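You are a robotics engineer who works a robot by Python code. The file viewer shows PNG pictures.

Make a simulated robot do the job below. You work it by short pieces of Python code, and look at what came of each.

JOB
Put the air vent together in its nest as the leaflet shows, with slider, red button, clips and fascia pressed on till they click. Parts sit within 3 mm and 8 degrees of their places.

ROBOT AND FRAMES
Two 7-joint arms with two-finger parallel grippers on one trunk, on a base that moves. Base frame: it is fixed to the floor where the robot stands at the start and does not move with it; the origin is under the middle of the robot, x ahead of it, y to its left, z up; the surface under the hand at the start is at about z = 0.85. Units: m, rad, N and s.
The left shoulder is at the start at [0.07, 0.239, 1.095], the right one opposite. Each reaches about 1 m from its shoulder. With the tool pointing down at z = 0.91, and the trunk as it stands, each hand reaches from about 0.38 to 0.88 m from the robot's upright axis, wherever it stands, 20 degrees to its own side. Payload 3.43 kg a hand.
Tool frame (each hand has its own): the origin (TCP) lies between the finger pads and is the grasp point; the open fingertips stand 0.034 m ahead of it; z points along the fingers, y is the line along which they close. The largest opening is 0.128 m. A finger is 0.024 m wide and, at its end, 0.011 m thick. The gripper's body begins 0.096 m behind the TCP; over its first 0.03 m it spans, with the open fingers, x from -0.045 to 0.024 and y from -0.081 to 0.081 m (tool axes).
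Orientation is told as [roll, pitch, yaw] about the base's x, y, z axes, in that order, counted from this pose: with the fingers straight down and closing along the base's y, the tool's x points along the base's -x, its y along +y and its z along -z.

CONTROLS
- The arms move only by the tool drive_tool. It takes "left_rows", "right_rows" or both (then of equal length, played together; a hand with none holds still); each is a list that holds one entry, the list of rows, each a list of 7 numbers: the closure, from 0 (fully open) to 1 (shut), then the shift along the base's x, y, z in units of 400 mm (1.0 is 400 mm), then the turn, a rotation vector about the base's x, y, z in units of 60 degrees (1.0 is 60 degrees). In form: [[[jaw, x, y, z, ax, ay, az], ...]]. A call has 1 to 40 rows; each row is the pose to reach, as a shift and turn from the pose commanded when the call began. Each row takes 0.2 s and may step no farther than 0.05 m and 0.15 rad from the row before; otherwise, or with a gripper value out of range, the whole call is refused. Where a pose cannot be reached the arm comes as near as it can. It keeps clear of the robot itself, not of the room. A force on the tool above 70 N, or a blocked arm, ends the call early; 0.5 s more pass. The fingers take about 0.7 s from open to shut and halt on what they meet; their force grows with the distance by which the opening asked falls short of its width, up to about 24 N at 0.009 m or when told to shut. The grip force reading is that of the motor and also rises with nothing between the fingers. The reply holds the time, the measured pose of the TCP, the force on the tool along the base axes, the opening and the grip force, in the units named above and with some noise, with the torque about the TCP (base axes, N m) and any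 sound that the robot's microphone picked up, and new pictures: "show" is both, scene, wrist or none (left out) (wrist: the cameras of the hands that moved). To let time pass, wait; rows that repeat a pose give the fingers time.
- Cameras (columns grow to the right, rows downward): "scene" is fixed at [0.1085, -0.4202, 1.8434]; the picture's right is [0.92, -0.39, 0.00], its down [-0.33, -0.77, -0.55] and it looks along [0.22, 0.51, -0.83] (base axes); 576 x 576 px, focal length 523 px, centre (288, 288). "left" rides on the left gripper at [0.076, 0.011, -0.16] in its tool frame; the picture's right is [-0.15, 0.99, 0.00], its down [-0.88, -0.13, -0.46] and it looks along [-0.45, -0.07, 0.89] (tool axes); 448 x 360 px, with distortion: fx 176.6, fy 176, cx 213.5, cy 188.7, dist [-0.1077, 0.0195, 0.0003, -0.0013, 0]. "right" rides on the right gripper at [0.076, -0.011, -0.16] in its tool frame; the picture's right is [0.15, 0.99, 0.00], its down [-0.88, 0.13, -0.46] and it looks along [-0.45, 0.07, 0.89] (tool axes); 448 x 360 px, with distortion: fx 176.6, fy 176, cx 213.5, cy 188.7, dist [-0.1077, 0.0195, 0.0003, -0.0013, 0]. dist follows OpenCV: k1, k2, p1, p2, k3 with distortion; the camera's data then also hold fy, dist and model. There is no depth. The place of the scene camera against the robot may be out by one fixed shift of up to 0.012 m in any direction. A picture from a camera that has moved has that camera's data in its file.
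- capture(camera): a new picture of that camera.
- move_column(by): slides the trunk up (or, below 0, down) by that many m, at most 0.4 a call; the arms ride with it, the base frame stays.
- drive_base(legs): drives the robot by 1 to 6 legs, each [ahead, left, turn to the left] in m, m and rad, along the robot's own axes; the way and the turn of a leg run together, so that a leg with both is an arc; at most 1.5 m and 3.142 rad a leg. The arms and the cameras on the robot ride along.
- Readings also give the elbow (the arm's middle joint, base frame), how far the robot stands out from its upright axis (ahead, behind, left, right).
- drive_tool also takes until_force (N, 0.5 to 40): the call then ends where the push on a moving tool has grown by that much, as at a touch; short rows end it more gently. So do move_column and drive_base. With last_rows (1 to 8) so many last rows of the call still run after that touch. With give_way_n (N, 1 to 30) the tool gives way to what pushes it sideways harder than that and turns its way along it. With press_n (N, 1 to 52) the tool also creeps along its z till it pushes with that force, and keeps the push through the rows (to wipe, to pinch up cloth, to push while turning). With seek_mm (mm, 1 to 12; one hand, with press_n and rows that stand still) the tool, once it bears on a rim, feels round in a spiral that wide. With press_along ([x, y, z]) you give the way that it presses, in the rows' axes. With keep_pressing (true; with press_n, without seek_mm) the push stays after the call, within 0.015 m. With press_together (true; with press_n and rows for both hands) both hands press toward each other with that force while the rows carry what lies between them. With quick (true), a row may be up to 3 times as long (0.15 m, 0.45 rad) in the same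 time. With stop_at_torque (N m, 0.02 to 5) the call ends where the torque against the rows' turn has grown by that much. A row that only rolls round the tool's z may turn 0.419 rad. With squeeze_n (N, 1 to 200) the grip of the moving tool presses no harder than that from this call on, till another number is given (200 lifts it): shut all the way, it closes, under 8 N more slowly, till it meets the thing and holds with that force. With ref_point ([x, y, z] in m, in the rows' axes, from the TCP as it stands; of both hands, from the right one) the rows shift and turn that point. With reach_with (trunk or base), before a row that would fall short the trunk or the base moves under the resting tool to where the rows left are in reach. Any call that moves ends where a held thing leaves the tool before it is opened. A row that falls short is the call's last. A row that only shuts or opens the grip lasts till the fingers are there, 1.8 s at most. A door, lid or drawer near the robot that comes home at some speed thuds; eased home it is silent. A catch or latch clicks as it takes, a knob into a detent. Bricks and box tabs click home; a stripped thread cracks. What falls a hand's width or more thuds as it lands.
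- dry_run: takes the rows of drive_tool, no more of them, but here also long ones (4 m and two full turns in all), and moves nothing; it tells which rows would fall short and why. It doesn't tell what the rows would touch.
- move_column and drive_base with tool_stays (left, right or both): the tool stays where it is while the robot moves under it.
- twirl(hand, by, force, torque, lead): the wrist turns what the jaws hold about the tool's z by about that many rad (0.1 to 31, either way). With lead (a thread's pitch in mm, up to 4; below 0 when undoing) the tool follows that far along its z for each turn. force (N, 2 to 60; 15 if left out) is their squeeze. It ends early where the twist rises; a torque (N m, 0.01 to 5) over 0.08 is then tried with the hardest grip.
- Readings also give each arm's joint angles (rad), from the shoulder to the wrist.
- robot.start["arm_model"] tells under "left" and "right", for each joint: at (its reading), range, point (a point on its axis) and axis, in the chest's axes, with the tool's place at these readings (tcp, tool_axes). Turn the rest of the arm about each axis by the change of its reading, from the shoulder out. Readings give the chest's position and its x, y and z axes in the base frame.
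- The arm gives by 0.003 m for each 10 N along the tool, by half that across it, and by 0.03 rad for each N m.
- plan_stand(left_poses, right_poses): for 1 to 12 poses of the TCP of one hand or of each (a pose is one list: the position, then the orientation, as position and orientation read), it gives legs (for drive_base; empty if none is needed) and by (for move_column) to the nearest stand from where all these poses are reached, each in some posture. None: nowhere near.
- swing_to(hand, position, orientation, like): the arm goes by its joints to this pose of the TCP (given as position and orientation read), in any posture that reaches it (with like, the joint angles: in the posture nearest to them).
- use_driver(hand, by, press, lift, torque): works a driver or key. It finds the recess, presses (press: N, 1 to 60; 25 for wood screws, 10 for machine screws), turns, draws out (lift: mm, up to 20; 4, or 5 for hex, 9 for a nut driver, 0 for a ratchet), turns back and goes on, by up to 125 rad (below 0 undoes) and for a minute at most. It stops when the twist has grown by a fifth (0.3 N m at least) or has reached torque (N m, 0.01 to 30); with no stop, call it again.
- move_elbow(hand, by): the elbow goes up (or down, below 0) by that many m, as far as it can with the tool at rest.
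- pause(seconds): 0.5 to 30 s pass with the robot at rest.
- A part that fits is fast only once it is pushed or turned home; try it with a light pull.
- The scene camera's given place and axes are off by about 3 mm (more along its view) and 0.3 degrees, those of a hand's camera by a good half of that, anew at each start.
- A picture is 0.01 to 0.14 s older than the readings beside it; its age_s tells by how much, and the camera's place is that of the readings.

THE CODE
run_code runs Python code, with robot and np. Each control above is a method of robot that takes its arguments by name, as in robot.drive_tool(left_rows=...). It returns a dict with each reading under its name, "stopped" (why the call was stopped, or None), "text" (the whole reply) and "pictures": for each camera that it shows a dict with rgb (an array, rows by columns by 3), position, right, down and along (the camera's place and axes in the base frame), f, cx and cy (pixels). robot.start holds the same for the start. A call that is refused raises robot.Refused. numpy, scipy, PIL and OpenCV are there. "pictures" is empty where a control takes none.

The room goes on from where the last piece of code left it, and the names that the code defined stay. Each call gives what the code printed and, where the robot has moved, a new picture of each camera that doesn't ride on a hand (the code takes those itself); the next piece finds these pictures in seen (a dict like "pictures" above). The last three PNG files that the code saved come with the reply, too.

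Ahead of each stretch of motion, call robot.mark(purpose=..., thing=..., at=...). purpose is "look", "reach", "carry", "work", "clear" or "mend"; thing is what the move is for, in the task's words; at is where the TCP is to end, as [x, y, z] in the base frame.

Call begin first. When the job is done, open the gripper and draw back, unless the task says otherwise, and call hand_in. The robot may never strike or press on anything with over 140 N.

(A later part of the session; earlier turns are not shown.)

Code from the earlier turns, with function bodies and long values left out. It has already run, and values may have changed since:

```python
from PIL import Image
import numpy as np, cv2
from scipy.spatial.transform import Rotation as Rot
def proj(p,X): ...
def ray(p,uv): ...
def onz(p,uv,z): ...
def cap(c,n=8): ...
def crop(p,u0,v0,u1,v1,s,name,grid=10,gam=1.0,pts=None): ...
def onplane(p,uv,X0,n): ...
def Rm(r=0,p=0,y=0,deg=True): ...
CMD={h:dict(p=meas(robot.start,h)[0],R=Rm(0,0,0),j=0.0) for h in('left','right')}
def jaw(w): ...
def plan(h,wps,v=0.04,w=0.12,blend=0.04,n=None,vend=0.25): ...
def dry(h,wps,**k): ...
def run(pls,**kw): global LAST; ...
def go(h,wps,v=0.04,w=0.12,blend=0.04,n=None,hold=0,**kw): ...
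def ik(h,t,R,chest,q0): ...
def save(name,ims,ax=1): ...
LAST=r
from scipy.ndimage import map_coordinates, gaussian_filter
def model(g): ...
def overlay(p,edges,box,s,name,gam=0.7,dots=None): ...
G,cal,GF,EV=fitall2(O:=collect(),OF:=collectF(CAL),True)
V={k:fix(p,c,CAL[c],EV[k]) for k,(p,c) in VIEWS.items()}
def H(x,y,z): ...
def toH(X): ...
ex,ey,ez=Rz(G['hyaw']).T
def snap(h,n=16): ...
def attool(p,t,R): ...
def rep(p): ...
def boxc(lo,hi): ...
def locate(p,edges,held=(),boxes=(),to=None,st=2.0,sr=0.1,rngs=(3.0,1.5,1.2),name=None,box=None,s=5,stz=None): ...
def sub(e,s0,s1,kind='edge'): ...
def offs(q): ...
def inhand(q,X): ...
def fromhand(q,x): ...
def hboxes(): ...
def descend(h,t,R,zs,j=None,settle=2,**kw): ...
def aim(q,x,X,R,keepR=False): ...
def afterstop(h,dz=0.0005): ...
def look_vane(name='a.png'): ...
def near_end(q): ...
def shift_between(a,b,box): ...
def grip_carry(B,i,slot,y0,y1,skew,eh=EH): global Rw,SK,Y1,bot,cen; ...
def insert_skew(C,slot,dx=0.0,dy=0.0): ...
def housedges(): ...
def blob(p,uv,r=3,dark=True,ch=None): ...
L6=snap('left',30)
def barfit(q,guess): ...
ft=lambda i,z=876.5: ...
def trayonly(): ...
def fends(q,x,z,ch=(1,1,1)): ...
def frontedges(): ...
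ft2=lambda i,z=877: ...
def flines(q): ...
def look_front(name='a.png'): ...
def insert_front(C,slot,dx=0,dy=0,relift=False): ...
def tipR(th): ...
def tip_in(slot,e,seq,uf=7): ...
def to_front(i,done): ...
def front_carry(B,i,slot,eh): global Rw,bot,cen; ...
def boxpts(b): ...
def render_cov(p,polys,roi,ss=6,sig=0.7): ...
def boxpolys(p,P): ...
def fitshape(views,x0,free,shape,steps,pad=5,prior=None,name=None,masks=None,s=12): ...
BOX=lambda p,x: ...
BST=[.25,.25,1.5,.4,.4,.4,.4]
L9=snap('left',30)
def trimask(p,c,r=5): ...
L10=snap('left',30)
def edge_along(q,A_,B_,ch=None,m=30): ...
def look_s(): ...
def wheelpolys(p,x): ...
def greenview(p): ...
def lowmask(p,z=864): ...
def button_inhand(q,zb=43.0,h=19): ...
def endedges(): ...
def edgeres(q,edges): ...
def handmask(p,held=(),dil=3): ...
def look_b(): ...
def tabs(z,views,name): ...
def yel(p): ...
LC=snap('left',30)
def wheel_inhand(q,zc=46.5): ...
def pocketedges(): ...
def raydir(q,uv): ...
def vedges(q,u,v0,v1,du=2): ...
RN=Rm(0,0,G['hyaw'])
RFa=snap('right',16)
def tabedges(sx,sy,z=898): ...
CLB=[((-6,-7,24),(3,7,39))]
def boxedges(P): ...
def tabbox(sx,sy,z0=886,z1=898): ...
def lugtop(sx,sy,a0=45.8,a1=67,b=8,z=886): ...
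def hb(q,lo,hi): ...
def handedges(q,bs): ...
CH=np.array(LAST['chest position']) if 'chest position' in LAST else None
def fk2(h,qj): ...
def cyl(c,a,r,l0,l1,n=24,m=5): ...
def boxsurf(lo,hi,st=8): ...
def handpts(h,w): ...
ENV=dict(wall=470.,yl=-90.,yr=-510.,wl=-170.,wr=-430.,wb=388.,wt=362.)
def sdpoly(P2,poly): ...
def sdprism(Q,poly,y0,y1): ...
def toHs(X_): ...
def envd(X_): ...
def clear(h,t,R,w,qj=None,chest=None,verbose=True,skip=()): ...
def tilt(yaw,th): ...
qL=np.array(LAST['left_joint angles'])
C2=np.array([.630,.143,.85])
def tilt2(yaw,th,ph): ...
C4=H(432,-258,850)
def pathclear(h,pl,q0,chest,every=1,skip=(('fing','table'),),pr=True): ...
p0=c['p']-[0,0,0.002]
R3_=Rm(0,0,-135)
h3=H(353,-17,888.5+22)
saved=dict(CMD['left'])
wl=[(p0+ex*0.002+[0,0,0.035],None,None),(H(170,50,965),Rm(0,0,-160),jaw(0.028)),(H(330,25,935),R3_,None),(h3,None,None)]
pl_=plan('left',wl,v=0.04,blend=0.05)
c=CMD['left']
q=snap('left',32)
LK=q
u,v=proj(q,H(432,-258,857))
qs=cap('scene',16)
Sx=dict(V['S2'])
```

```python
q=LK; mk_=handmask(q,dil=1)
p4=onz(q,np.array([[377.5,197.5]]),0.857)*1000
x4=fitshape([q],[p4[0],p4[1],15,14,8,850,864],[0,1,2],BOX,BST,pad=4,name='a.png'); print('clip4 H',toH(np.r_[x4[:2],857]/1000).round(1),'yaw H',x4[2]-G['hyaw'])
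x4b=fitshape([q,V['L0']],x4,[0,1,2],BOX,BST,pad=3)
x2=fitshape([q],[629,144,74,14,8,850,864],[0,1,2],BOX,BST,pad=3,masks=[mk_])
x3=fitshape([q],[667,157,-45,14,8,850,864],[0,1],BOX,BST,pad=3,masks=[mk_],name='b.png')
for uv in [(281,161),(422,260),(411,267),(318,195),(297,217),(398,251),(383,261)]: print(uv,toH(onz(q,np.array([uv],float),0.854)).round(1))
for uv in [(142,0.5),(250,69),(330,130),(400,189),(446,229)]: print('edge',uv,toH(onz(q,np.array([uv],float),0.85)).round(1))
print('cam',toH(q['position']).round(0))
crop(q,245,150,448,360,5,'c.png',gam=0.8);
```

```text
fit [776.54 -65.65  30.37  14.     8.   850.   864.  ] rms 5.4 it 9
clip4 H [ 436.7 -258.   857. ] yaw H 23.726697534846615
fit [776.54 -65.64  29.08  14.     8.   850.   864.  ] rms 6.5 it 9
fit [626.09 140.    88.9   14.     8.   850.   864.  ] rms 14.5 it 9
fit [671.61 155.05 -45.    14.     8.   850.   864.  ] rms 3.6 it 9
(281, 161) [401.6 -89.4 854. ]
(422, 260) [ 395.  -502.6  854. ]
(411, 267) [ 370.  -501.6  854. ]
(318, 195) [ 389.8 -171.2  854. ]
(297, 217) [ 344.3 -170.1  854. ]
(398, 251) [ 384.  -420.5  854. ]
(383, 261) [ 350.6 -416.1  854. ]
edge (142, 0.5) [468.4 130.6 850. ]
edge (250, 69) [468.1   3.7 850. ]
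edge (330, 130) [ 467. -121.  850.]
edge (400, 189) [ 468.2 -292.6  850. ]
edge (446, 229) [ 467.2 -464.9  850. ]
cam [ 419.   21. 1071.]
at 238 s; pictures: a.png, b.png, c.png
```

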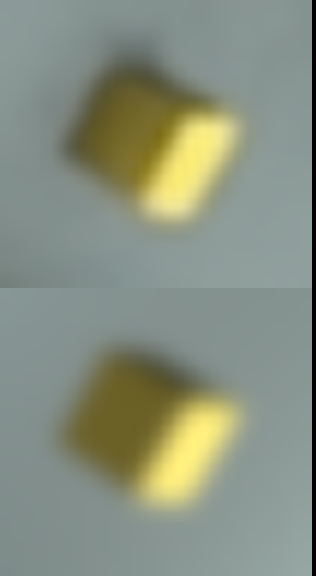

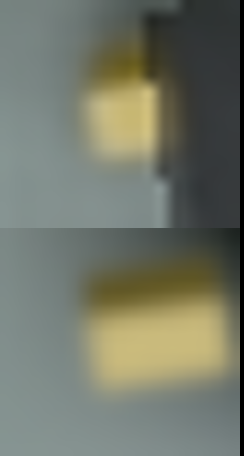

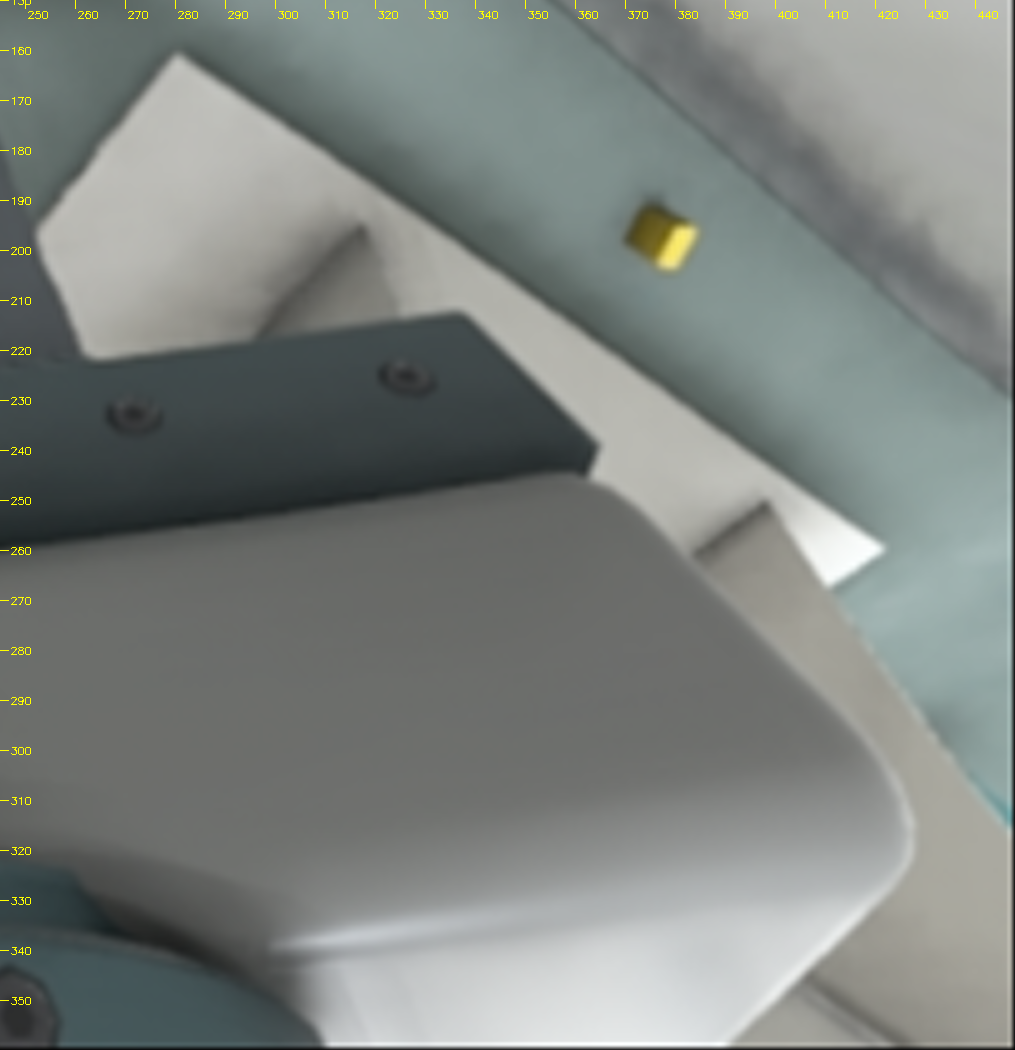

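```python
for p,y,uvs in((q,-171,[(318,195),(325,212)]),(q,-420,[(398,251),(420,281),(447,314)]),(V['L0'],-171,[(67.5,239),(61,243),(45,252),(30,261)])):
    print([toH(onplane(p,np.array([uv],float),H(0,y,850),ey)).round(0) for uv in uvs])
Sw=dict(V['S2']); qs=cap('scene',48); Sw['rgb']=qs['rgb']; Sw['rgbf']=qs['rgbf']; LKw=snap('left',64)
def wallview(p,xw,y0=-150,y1=450,z0=780,z1=1100,res=2):
    Y_,Z_=np.meshgrid(np.arange(y1,y0,-res),np.arange(z1,z0,-res)); X_=H(xw,0,0)+Y_[...,None]*ey/1000+Z_[...,None]*ez/1000
    uv=proj(p,X_).astype(np.float32); g=cv2.remap(p['rgbf'].mean(2).astype(np.float32),uv[...,0],uv[...,1],cv2.INTER_LINEAR,borderValue=0)
    return g
def hp(g):
    m=(g>110).astype(np.float32); m=cv2.erode(m,np.ones((5,5))); a=gaussian_filter(g*m,2)/(gaussian_filter(m,2)+1e-6); b=gaussian_filter(g*m,16)/(gaussian_filter(m,16)+1e-6)
    return (a-b)*m
ims=[]
for p in(Sw,LKw,L9,V['L0']):
    g=wallview(p,490); ims.append(cv2.resize(np.repeat(np.clip(128+hp(g)*40,0,255)[...,None],3,2).astype(np.uint8),None,fx=2,fy=2))
Image.fromarray(np.concatenate([np.concatenate(ims[:2],1),np.concatenate(ims[2:],1)],0)).save('a.png')
g=LKw['rgbf'].mean(2); Image.fromarray(cv2.resize(np.clip((g-135)*6,0,255).astype(np.uint8),None,fx=2,fy=2)).save('b.png')
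g=Sw['rgbf'].mean(2); Image.fromarray(cv2.resize(np.clip((g-150)*7,0,255).astype(np.uint8),None,fx=1.7,fy=1.7)).save('c.png')
```

```text
[array([ 390., -171.,  854.]), array([ 380., -171.,  886.])]
[array([ 384., -420.,  854.]), array([ 370., -420.,  911.]), array([ 358., -420.,  955.])]
[array([ 386., -171.,  852.]), array([ 378., -171.,  881.]), array([ 361., -171.,  942.]), array([ 349., -171.,  991.])]
at 238 s; pictures: a.png, b.png, c.png
```

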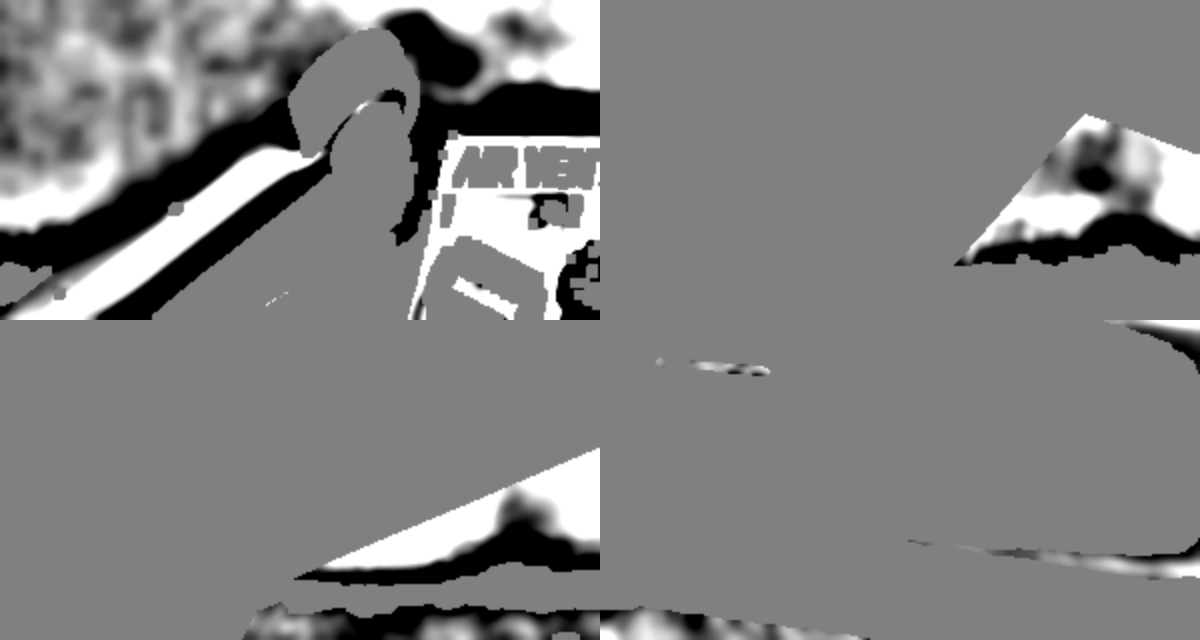

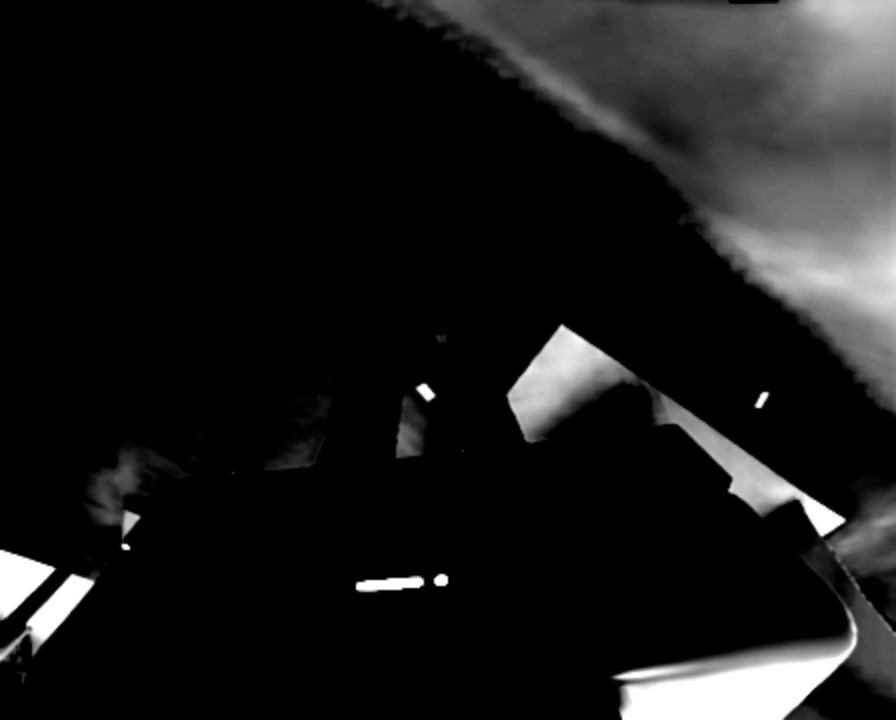

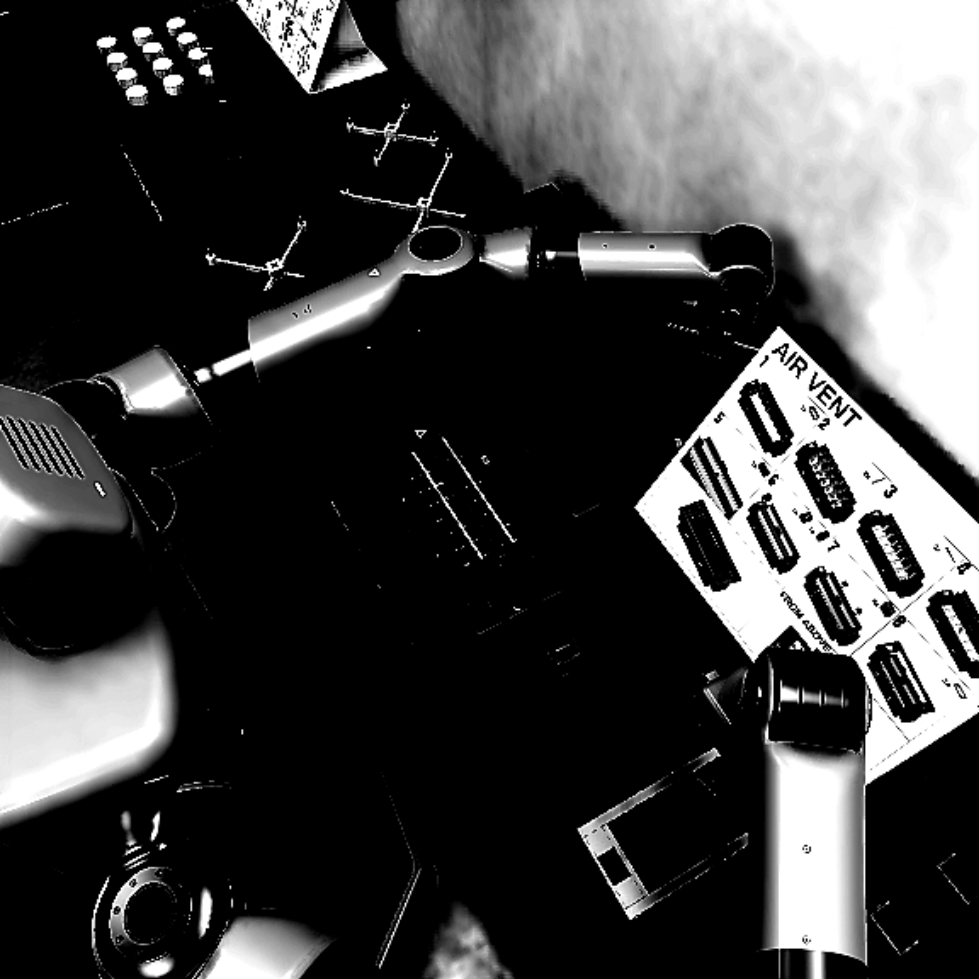

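```python
def wallmask(p,name):
    h_,w_=p['rgb'].shape[:2]; U,W=np.meshgrid(np.arange(w_),np.arange(h_)); uv=np.c_[U.ravel(),W.ravel()].astype(float)
    d=ray(p,uv); c_=toH(p['position']); dx=d@ex; s=(468-c_[0])/np.maximum(dx,1e-6); z=c_[2]+s*d[:,2]; y=c_[1]+s*(d@ey)
    m=((dx>0.05)&(z>905)&(s<2000)).reshape(h_,w_); f=p['rgbf']; g=f.mean(2)
    gr=np.hypot(gaussian_filter(g,1,order=(0,1)),gaussian_filter(g,1,order=(1,0)))
    return m,gr
VW=dict(S=V['S'],L0=V['L0'],L2=V['L2'],L4=V['L4'],R0=V['R0'],RFa=RFa,L9=L9,L10=L10,LK=LKw,L6=L6,R4=V['R4'],LC=LC)
ims=[]
for k,p in VW.items():
    m,gr=wallmask(p,k)
    if k!='S':
        body=np.zeros(m.shape,np.uint8)
        poly=np.array([[0,330],[55,265],[80,232],[345,205],[372,235],[432,305],[432,330],[400,360],[0,360]]); 
        if k[0]=='R': poly=np.array([[15,310],[40,235],[70,205],[360,235],[448,335],[448,360],[15,360]])
        cv2.fillPoly(body,[np.int32(poly)],1); m&=body==0
    m&=cv2.dilate((gr>2.5).astype(np.uint8),np.ones((5,5)))==0
    p['wm']=m; g=p['rgbf'].mean(2); mf=m.astype(float)
    a=gaussian_filter(g*mf,1.2)/(gaussian_filter(mf,1.2)+1e-6); b=gaussian_filter(g*mf,9)/(gaussian_filter(mf,9)+1e-6)
    ims.append(cv2.resize(np.clip(128+(a-b)*mf*40,0,255).astype(np.uint8),(336,270))); print(k,m.sum())
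Image.fromarray(np.concatenate([np.concatenate(ims[i:i+4],1) for i in(0,4,8)],0)).save('a.png')
```

```text
S 52362
L0 8260
L2 5082
L4 1634
R0 4765
RFa 1005
L9 7258
L10 3819
LK 22601
L6 2238
R4 768
LC 0
at 238 s; pictures: a.png
```

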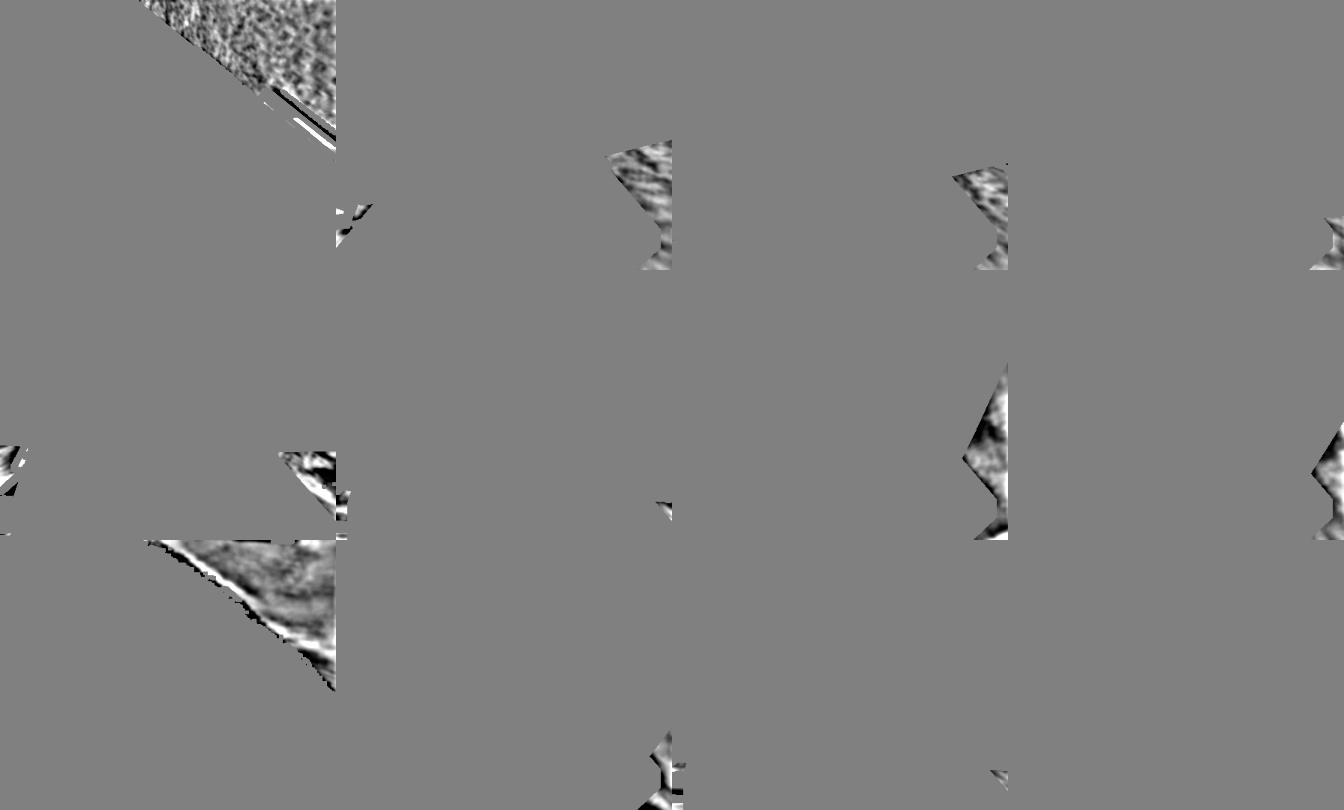

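```python
def wv(p,xw,y0,y1,z0,z1,res,s0,s1):
    Y_,Z_=np.meshgrid(np.arange(y1,y0,-res),np.arange(z1,z0,-res)); X_=H(xw,0,0)+Y_[...,None]*ey/1000+Z_[...,None]*ez/1000
    uv=proj(p,X_).astype(np.float32); g=cv2.remap(np.log(p['rgbf'].mean(2)+1).astype(np.float32),uv[...,0],uv[...,1],cv2.INTER_LINEAR)
    m=cv2.remap(p['wm'].astype(np.float32),uv[...,0],uv[...,1],cv2.INTER_LINEAR)>0.99
    return g,m
def ncc(pa,pb,xw,s0=6,s1=25,box=(-300,1700,860,1400),res=4):
    ga,ma=wv(pa,xw,*box,res,s0,s1); gb,mb=wv(pb,xw,*box,res,s0,s1); m=(ma&mb).astype(float)
    f=lambda g:gaussian_filter(g*m,s0/res)/(gaussian_filter(m,s0/res)+1e-9)-gaussian_filter(g*m,s1/res)/(gaussian_filter(m,s1/res)+1e-9)
    mm=cv2.erode(m.astype(np.uint8),np.ones((7,7)))>0
    if mm.sum()<50: return 0,0
    a,b=f(ga)[mm],f(gb)[mm]; a=np.clip(a,-.01,.01);b=np.clip(b,-.01,.01); return np.corrcoef(a,b)[0,1],mm.sum()
xs=np.arange(450,601,10)
print(xs)
for a,b in(('S','L0'),('S','L2'),('L0','L2'),('S','L9'),('S','L10'),('S','LK'),('L9','LK'),('S','R0'),('S','L4')):
    r_=[ncc(VW[a],VW[b],x) for x in xs]; print(a,b,r_[3][1],np.array([c[0] for c in r_]).round(2))
```

```text
[450 460 470 480 490 500 510 520 530 540 550 560 570 580 590 600]
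S L0 539 [-0.17  0.    0.19  0.48  0.75  0.85  0.65  0.37 -0.01 -0.32 -0.35 -0.3  -0.2  -0.07  0.06  0.19]
S L2 127 [-0.44 -0.11  0.23  0.6   0.87  0.79  0.41 -0.02 -0.21 -0.51 -0.6  -0.61 -0.29 -0.4   0.    0.  ]
L0 L2 652 [0.91 0.94 0.96 0.96 0.95 0.92 0.86 0.79 0.71 0.65 0.58 0.54 0.49 0.41 0.35 0.33]
S L9 0 [0 0 0 0 0 0 0 0 0 0 0 0 0 0 0 0]
S L10 0 [0 0 0 0 0 0 0 0 0 0 0 0 0 0 0 0]
S LK 0 [0 0 0 0 0 0 0 0 0 0 0 0 0 0 0 0]
L9 LK 119 [ 0.    0.    0.    0.74  0.8   0.62  0.51  0.56  0.58  0.57  0.5   0.24 -0.23  0.    0.    0.  ]
S R0 2057 [0.32 0.42 0.5  0.54 0.56 0.55 0.52 0.46 0.41 0.33 0.28 0.24 0.18 0.11 0.07 0.07]
S L4 0 [0.   0.   0.   0.   0.   0.   0.   0.   0.   0.   0.   0.   0.23 0.   0.   0.  ]
at 238 s; pictures: none, as the robot has not moved
```

```python
ENV['wall']=489.
def envd(X_):
    Q=toHs(X_); e=ENV; tri_=[(210,850),(391,850),(331,1055)]
    return dict(wall=e['wall']-Q[:,0],table=Q[:,2]-850,board=sdprism(Q,[(206,850),(214,850),(364,1111),(358,1115)],e['yr'],e['yl']),
      rib=np.minimum(sdprism(Q,tri_,-177,-170),sdprism(Q,tri_,-428,-419)),plate=sdprism(Q,[(208,850),(402,850),(402,854),(208,854)],e['yr'],e['yl']))
C4=H(436.7,-258,850)
def grasp4(az,th,side,w=0.024,ov=4,zc=None):
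    yaw=G['hyaw']-90+az+(0 if side>0 else 180); R_=tilt(yaw,side*th); s_,c_=np.sin(np.radians(th)),np.cos(np.radians(th))
    zc=max(8.,2.5+12*s_+ov*c_) if zc is None else zc    # height at which the tool axis passes the clip's middle
    return C4+[0,0,zc/1000]-R_[:,2]*(0.034-ov/1000),R_
for side in(1,-1):
  for az in(8,11,14,17,20,23):
    row=[]
    for th in(45,50,55,60,65,70,75):
        t_,R_=grasp4(az,th,side)
        s=clear('left',t_,R_,0.024,None,verbose=False,skip=[('fing','table'),('fing','plate')]); row.append(f'{th}:{s[0][0][0]}-{s[0][0][1]} {s[0][1]:.0f}')
    print(side,az,' | '.join(row))
```

```text
1 8 45:body-rib -1 | 50:body-rib -1 | 55:body-rib -1 | 60:body-rib -1 | 65:cam-table 5 | 70:cam-table -13 | 75:cam-table -31
1 11 45:body-rib -3 | 50:body-rib -2 | 55:body-rib -3 | 60:body-rib -2 | 65:body-rib 2 | 70:cam-table -13 | 75:cam-table -31
1 14 45:body-rib -3 | 50:body-rib -3 | 55:body-rib -3 | 60:body-rib -3 | 65:body-rib -2 | 70:cam-table -13 | 75:cam-table -31
1 17 45:body-rib -3 | 50:body-rib -3 | 55:body-rib -3 | 60:body-rib -3 | 65:body-rib -3 | 70:cam-table -13 | 75:cam-table -31
1 20 45:body-rib -3 | 50:body-rib -3 | 55:body-rib -3 | 60:body-rib -3 | 65:body-rib -3 | 70:cam-table -13 | 75:cam-table -31
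1 23 45:body-rib -3 | 50:wrist-board -4 | 55:body-rib -3 | 60:body-rib -3 | 65:body-rib -3 | 70:cam-table -13 | 75:cam-table -31
-1 8 45:body-rib -1 | 50:body-rib -1 | 55:body-rib -1 | 60:body-rib -1 | 65:body-wall 5 | 70:body-wall 6 | 75:body-plate 0
-1 11 45:body-rib -3 | 50:body-rib -2 | 55:body-rib -3 | 60:body-rib -2 | 65:body-rib 2 | 70:body-rib 8 | 75:body-plate 0
-1 14 45:body-rib -3 | 50:body-rib -3 | 55:body-rib -3 | 60:body-rib -3 | 65:body-rib -2 | 70:body-rib 4 | 75:body-plate 0
-1 17 45:body-rib -3 | 50:body-rib -3 | 55:body-rib -3 | 60:body-rib -3 | 65:body-rib -3 | 70:body-rib -1 | 75:fing-rib -1
-1 20 45:body-rib -3 | 50:body-rib -3 | 55:body-rib -3 | 60:body-rib -3 | 65:body-rib -3 | 70:fing-rib -3 | 75:fing-rib -3
-1 23 45:body-rib -3 | 50:wrist-board -4 | 55:body-rib -3 | 60:body-rib -3 | 65:body-rib -3 | 70:body-rib -3 | 75:body-rib -3
at 238 s; pictures: none, as the robot has not moved
```

```python
q=LK; c3=np.array([x3[0],x3[1],850])/1000; print('in hand',inhand(q,c3).round(1))
t,R=aim(q,[-2,0,38.7],c3,R3_,keepR=True); print(t, clear('left',t+offs(q)[0],q['R'],0.028,np.array(LAST['left_joint angles']),verbose=True)[0])
robot.mark(purpose='reach',thing='clip 3',at=[float(x) for x in t])
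r=go('left',[(t+[0,0,0.012],None,None),(t,None,None)],v=0.012,blend=0.008,until_force=6)
q=snap('left',16); rep(q); crop(q,190,150,240,205,14,'a.png',gam=0.8,grid=5)
x3b=fitshape([q],x3,[0,1,2],BOX,BST,pad=3,masks=[handmask(q,dil=1)],name='b.png'); print(inhand(q,np.r_[x3b[:2],850]/1000).round(1))
```

```text
in hand [-0.9 12.7 60.6]
fing-table 5  wrist-board 15  body-board 27  cam-wall 34  fing-plate 37  fore-board 61
[0.6752 0.1559 0.8885] (('fing', 'table'), 4.6312605877079704)
left p [0.6722 0.1563 0.8897] rpy [  -0.1    0.3 -135.4] err mm [-3.   0.4  1.2] F [-0.5, 0.1, 0.3] M [0.0, 0.01, 0.03] w 0.0278 g 0.1 elb [0.3566, 0.2937, 1.1019]
   None ['clock: 240.4', "left joints allow a turn about the tool's z of: [1.047, -4.887]"]
tool [672.7 155.6 889.7] [  -0.05    0.18 -135.41] minus cmd [-2.6 -0.2  1.1] [ 0.16 -0.09 -0.41]
fit [671.16 155.64 -41.27  14.     8.   850.   864.  ] rms 4.5 it 4
[-1.2 -1.  39.7]
at 240 s; pictures: scene, a.png, b.png
```

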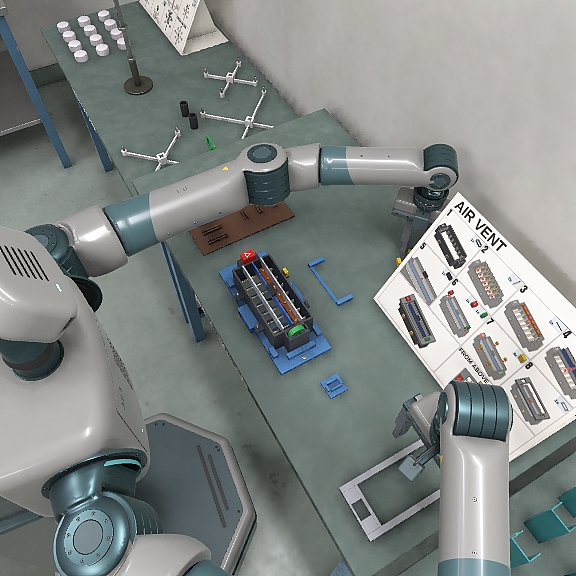

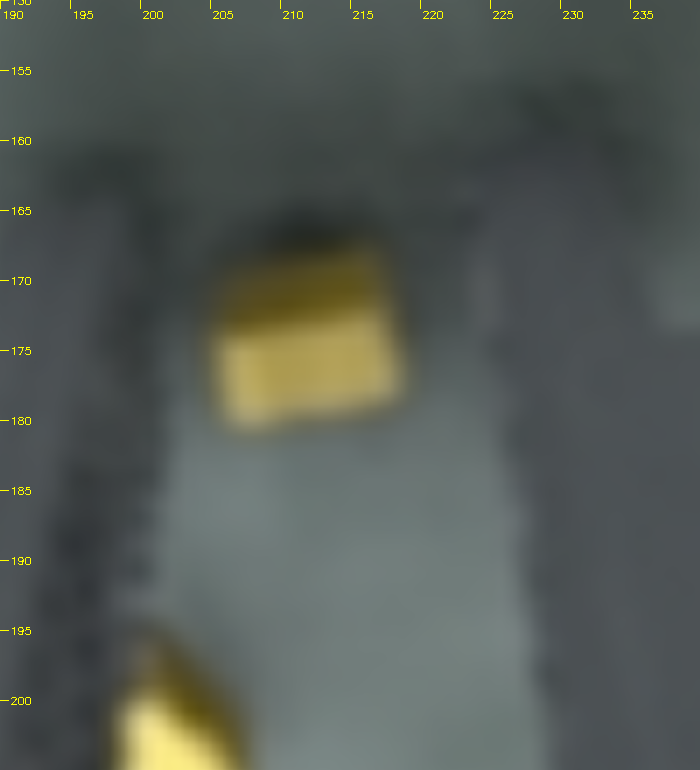

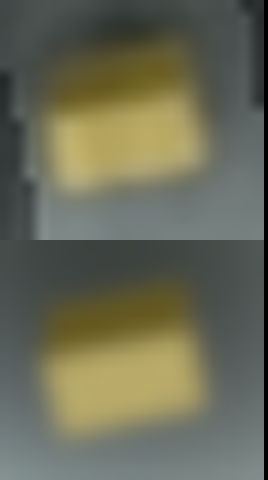

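```python
x2=fitshape([LK],[632,141.5,74,14,8,850,864],[0,1,2],BOX,BST,pad=3,masks=[handmask(LK,dil=1)],name='c.png')
c=CMD['left']; pg=c['p']+[0,0,-0.0008]; Rg_=Rm(0,0,-132.5)
r=run({'left':[(pg,Rg_,jaw(0.02)),(pg,Rg_,1.0),(pg,Rg_,1.0),(pg,Rg_,1.0)]})
q=snap('left',16); rep(q); crop(q,196,156,232,192,20,'a.png',gam=0.8,grid=5)
def clipinhand(q,u=212.5,v0=164,v1=186):
    e=vedges(q,u,v0,v1); print(e)
    for v,_ in e: print(v,[(z,inhand(q,onz(q,np.array([[u,v]]),z/1000)).round(2)) for z in (850,864)])
clipinhand(q)
```

```text
fit [633.1  142.48  72.06  14.     8.   850.   864.  ] rms 4.9 it 5
left p [0.672  0.155  0.8888] rpy [  -0.2    0.3 -132.6] err mm [-3.2 -0.9  1.1] F [-0.1, -0.1, 0.2] M [0.06, 0.03, -0.04] w 0.0139 g 24.4 elb [0.3594, 0.2929, 1.1071]
   None ['clock: 241.4', "left joints allow a turn about the tool's z of: [1.047, -4.712]"]
tool [672.4 155.2 889. ] [  -0.21    0.19 -132.61] minus cmd [-2.9 -0.6  1.3] [ 0.28  0.03 -0.11]
[(np.float64(165.4), np.float32(12.4)), (np.float64(168.8), np.float32(24.1)), (np.float64(173.9), np.float32(31.5)), (np.float64(179.8), np.float32(14.9))]
165.4 [(850, array([ 7.34,  0.98, 39.04])), (864, array([12.25,  1.75, 25.05]))]
168.8 [(850, array([ 3.07,  0.35, 39.03])), (864, array([ 8.28,  1.16, 25.04]))]
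173.9 [(850, array([-3.46, -0.62, 39.01])), (864, array([ 2.21,  0.26, 25.02]))]
179.8 [(850, array([-11.24,  -1.77,  38.99])), (864, array([-5.02, -0.81, 25.  ]))]
at 241 s; pictures: scene, c.png, a.png
```

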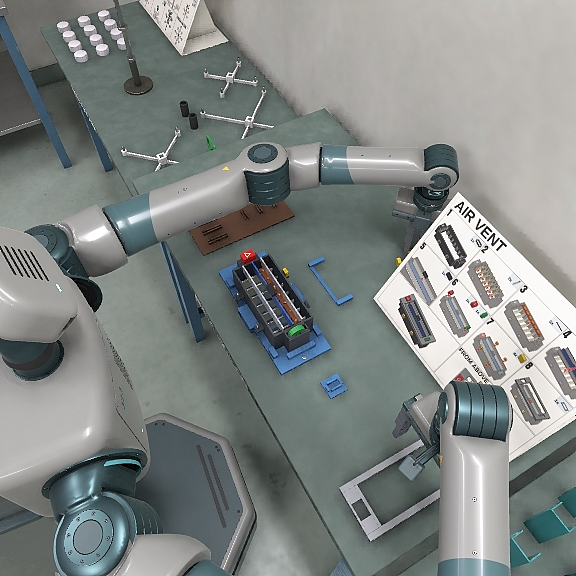

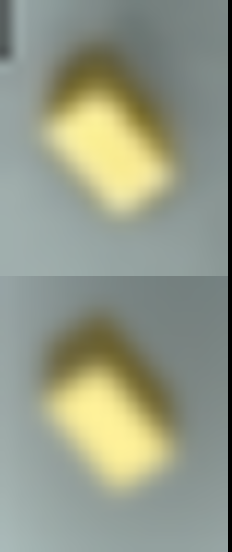

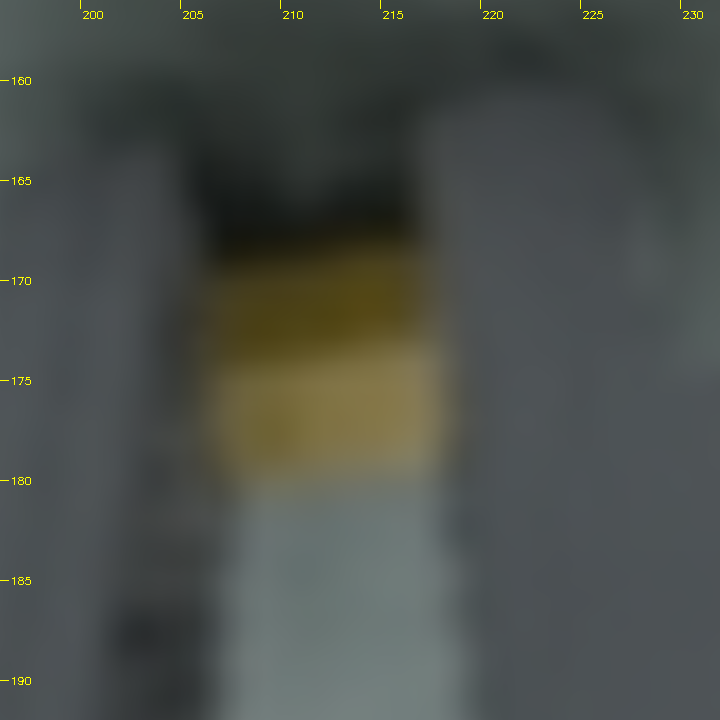

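```python
HC=np.array([-1.3,0,39.0])
tgt=H(-59.4,45.4,900+5)-RN@HC/1000-(ex*1.2+ez*1.2)/1000
c=CMD['left']
wl=[(c['p']+ey*0.006+[0,0,0.02],None,None),(H(325,25,940),Rm(0,0,-122),None),(H(190,50,992),Rm(0,0,-65),None),(H(-25,46,998),Rm(0,0,2),None),(tgt+[0,0,0.035],RN,None),(tgt,RN,None)]
pl_=plan('left',wl,v=0.04,w=0.14,blend=0.035); pathclear('left',pl_,LAST['left_joint angles'],np.array(LAST['chest position']))
print([tuple(toH(p).round(0)) for p,_,_ in pl_[-9:]])
r=dry('left',wl,v=0.04,w=0.14,blend=0.035)
if 'every row is in reach' in r['text']:
    robot.mark(purpose='carry',thing='clip 3',at=[float(x) for x in tgt])
    r=run({'left':pl_})
    q=snap('left',16); rep(q)
    q1=locate(q,housedges()+endedges()[3:5],CLB,hboxes(),toH,stz=1.0,name='a.png',box=[100,130,280,230],s=6)
    print('clip bottom in H',toH(fromhand(q1,HC)).round(2))
    def tabbox(sx,sy,z0=888.5,z1=900,x=59.3): return np.array([H(*p_) for p_ in boxc((sx*x-1.25,sy*45.4-4,z0),(sx*x+1.25,sy*45.4+4,z1))])
    def showtabs(q1,tabs,name):
        ims=[]
        for sx,sy in tabs:
            u,v=proj(q1,H(sx*59.3,sy*45.4,895)).round(); bx=np.array([u-13,v-12,u+13,v+16])
            ims.append(np.concatenate([crop(q1,*bx,18,None,gam=0.7,grid=5),overlay(q1,boxedges(tabbox(sx,sy))+lugtop(sx,sy,a1=64.5,b=7.5,z=888.5),bx,18,None)],1))
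        save(name,ims,ax=0)
    showtabs(q1,[(-1,1),(-1,-1)],'b.png')
```

```text
0:wrist-board 25 | 1:body-board 42 | 2:body-board 54 | 3:body-board 65 | 4:body-board 75 | 5:body-board 85 | 6:body-board 98 | 7:body-board 112 | 8:body-board 127 | 9:fing-board 139 | 10:fing-board 151 | 11:fing-board 163 | 12:fing-board 177 | 13:fing-board 192 | 14:fing-board 209 | 15:fing-board 226 | 16:body-table 243 | 17:body-table 243 | 18:body-table 240 | 19:body-table 220 | 20:body-table 198 | 21:body-table 189
[(np.float64(96.0), np.float64(48.0), np.float64(995.0)), (np.float64(71.0), np.float64(48.0), np.float64(995.0)), (np.float64(46.0), np.float64(47.0), np.float64(996.0)), (np.float64(21.0), np.float64(47.0), np.float64(997.0)), (np.float64(-5.0), np.float64(46.0), np.float64(997.0)), (np.float64(-32.0), np.float64(46.0), np.float64(994.0)), (np.float64(-59.0), np.float64(45.0), np.float64(974.0)), (np.float64(-62.0), np.float64(45.0), np.float64(952.0)), (np.float64(-62.0), np.float64(45.0), np.float64(943.0))]
22 rows: every row is in reach
left p [0.2421 0.1787 0.9442] rpy [-0.1  0.3  6.6] err mm [-4.1  0.6  1.4] F [0.1, -0.2, 0.5] M [0.04, -0.01, 0.0] w 0.0139 g 24.0 elb [0.249, 0.5188, 1.185]
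   None ['clock: 247.2', "left joints allow a turn about the tool's z of: [4.887, -1.222]"]
tool [242.7 178.7 944.3] [-0.19  0.29  6.47] minus cmd [-3.5  0.6  1.5] [-0.22  0.26 -0.17]
locate: shift [-1.03  1.32  0.58] turn [ 0.    0.   -0.02] sd [0.3  0.25 0.41] edge res [0.6, 0.1, 0.1, -0.1]
tool [241.7 180.  944.8] [-0.19  0.29  6.45] minus cmd [-4.5  1.9  2. ] [-0.22  0.26 -0.19]
clip bottom in H [-65.05  47.71 905.84]
at 247 s; pictures: scene, a.png, b.png
```

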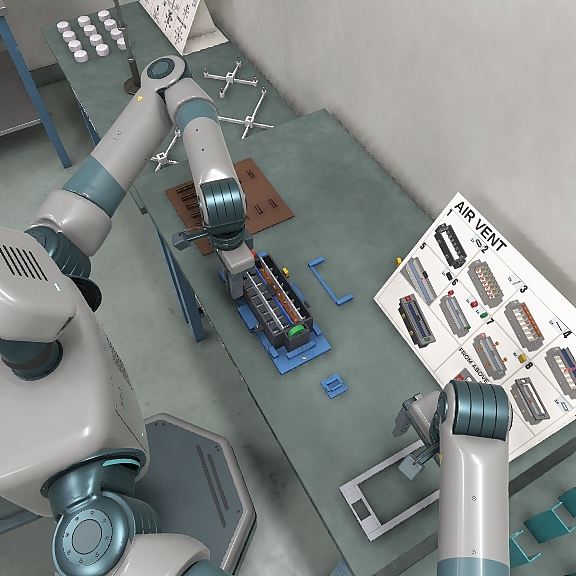

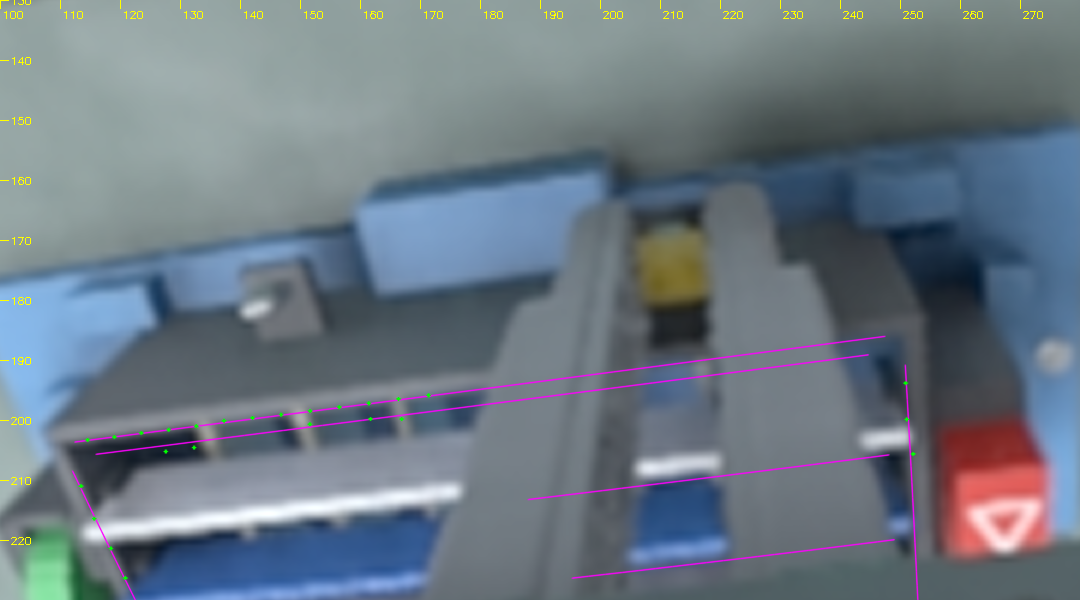

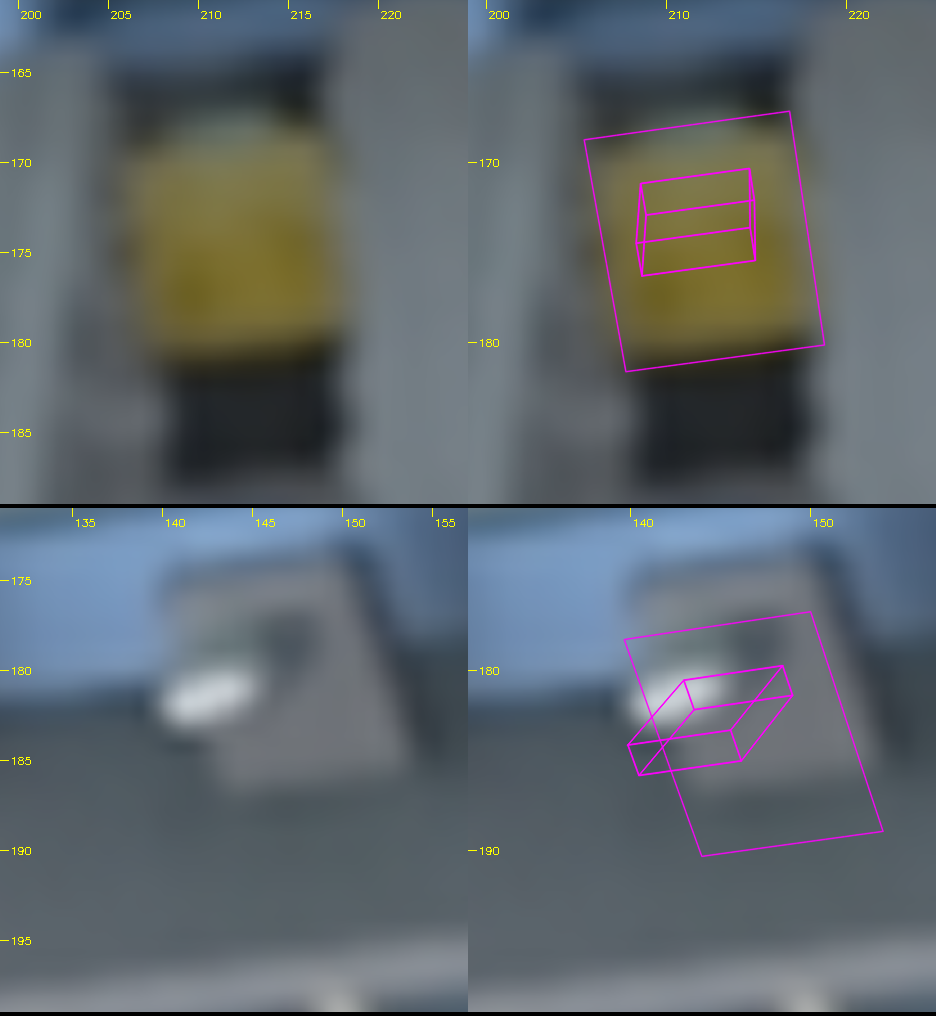

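```python
q0=attool(q,q['t']+ex*0.0025+ey*0.001,q['R'])
q1=locate(q0,housedges()+endedges()[3:5],CLB,hboxes(),toH,stz=1.0,rngs=(1.5,1.2,1.0),name='a.png',box=[100,130,280,230],s=6)
print('clip bottom in H',toH(fromhand(q1,HC)).round(2))
showtabs(q1,[(-1,1),(-1,-1)],'b.png')
E_=model(G); overlay(q1,[E_[k] for k in('plN','plL','plR')]+[e[:2] for e in housedges()],np.array([70,130,310,230]),4.5,'c.png')
print(edgeres(q1,[sub(E_['plN'],.02,.1),sub(E_['plN'],.8,.98),sub(E_['plL'],.02,.5)]))
```

```text
locate: shift [0.6  0.34 0.5 ] turn [-0.01 -0.    0.  ] sd [0.27 0.24 0.37] edge res [0.1, 0.0, -0.0, -0.2, -0.0]
tool [245.7 180.3 944.8] [-0.2   0.28  6.48] minus cmd [-0.5  2.2  2. ] [-0.23  0.26 -0.17]
clip bottom in H [-61.04  47.54 905.76]
[-0.43, -0.55, 1.06]
at 247 s; pictures: a.png, b.png, c.png
```

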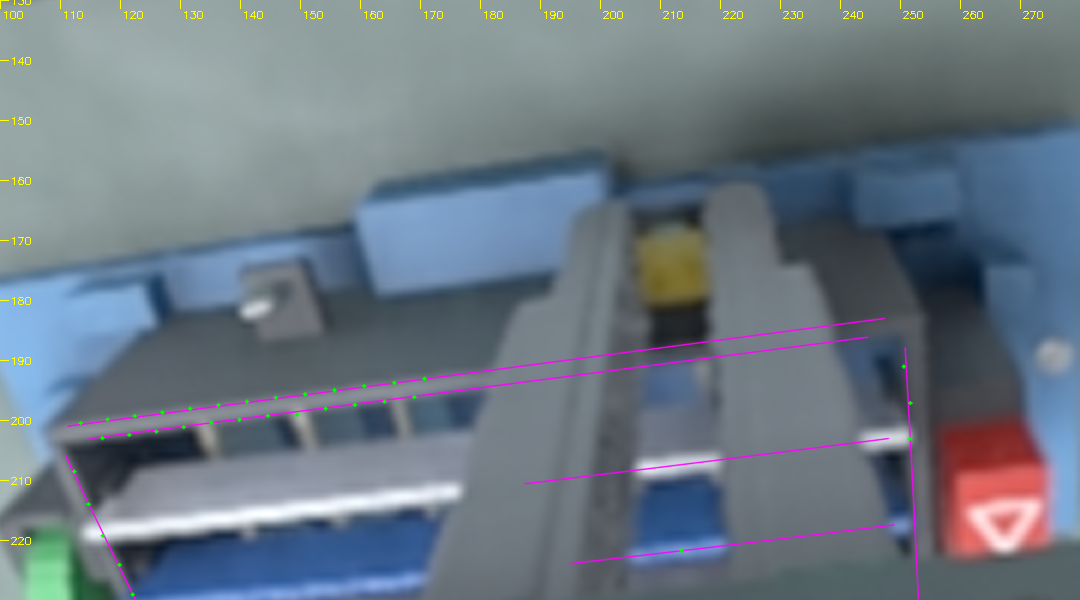

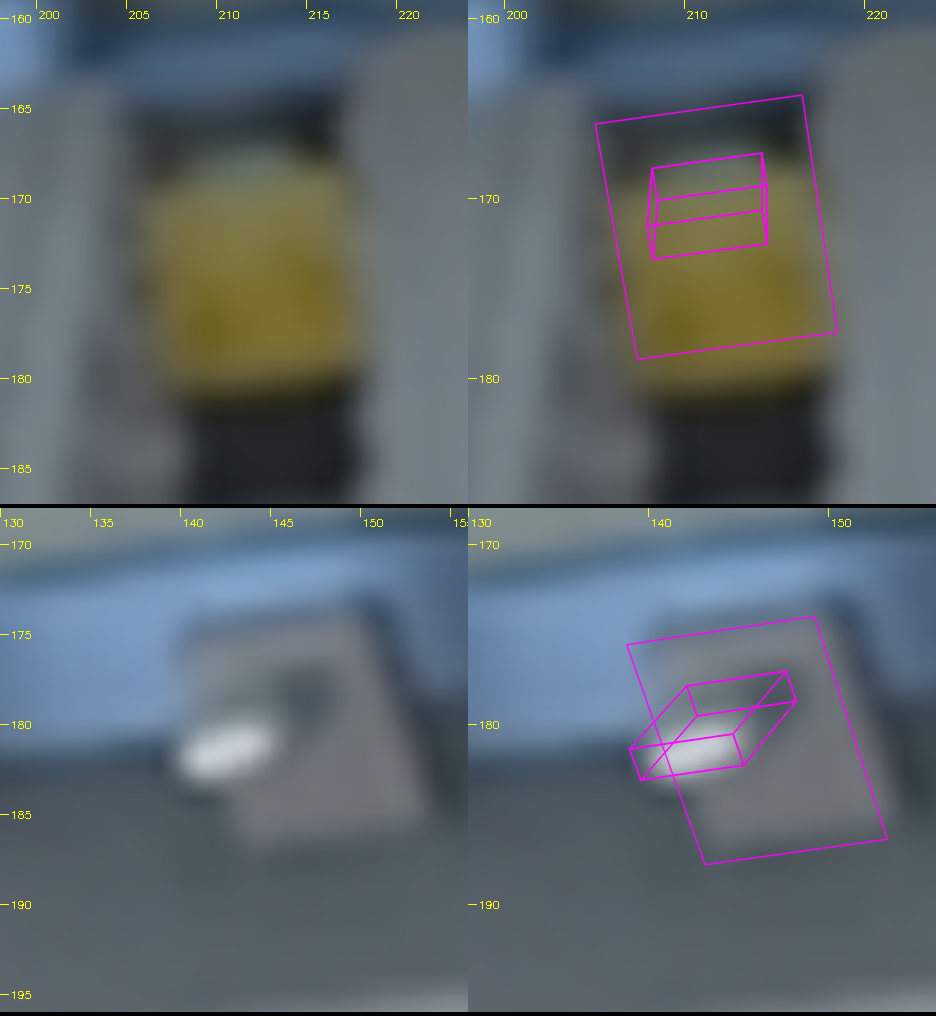

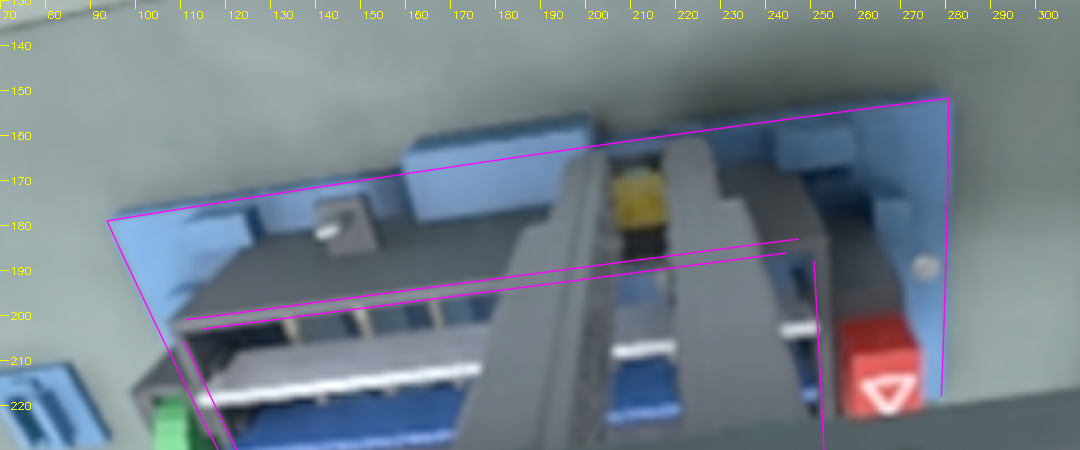

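```python
def pressclip(q1,HC,X,thing,h='left'):
    t,R=aim(q1,HC,X,None,keepR=True); z0=CMD[h]['p'][2]
    robot.mark(purpose='work',thing=thing,at=[float(x) for x in t])
    zs=list(np.r_[z0-0.001,z0-0.002,z0-0.0035,np.arange(z0-0.005,t[2]-0.0045,-0.0015)])
    r=descend(h,t,R,zs,settle=2,until_force=9); afterstop(h)
    q=snap(h,16); rep(q); d=toH(fromhand(q,HC))+toH(q1['t'])-toH(q1['t0']); print('clip bottom in H',d.round(2)); return q
q1['t0']=q['t']
qq_=pressclip(q1,HC,H(-59.6,45.1,889),'clip 3')
crop(qq_,190,145,240,195,16,'a.png',gam=0.7,grid=5);
```

```text
left p [0.2443 0.177  0.929 ] rpy [0.6 0.5 6.4] err mm [-3.6  1.2  6.2] F [-2.3, 3.8, -0.6] M [0.13, 0.0, -0.01] w 0.0139 g 23.8 elb [0.2555, 0.5153, 1.1712]
   stopped in row 14 (left hand): the force on the tool changed by as much as was asked; the commanded pose now lies on the row's line, as far along as the tool got ['clock: 250.6', "left joints allow a turn about the tool's z of: [4.887, -1.222]", 'heard: snap', "stopped in row 14 (left hand): the force on the tool changed by as much as was asked; the commanded pose now lies on the row's line, as far along as the tool got"]
tool [244.7 176.7 928.7] [0.49 0.43 6.38] minus cmd [-3.2  0.9  0.2] [ 0.44  0.49 -0.27]
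clip bottom in H [-59.36  45.81 890.24]
at 251 s; pictures: scene, a.png
```

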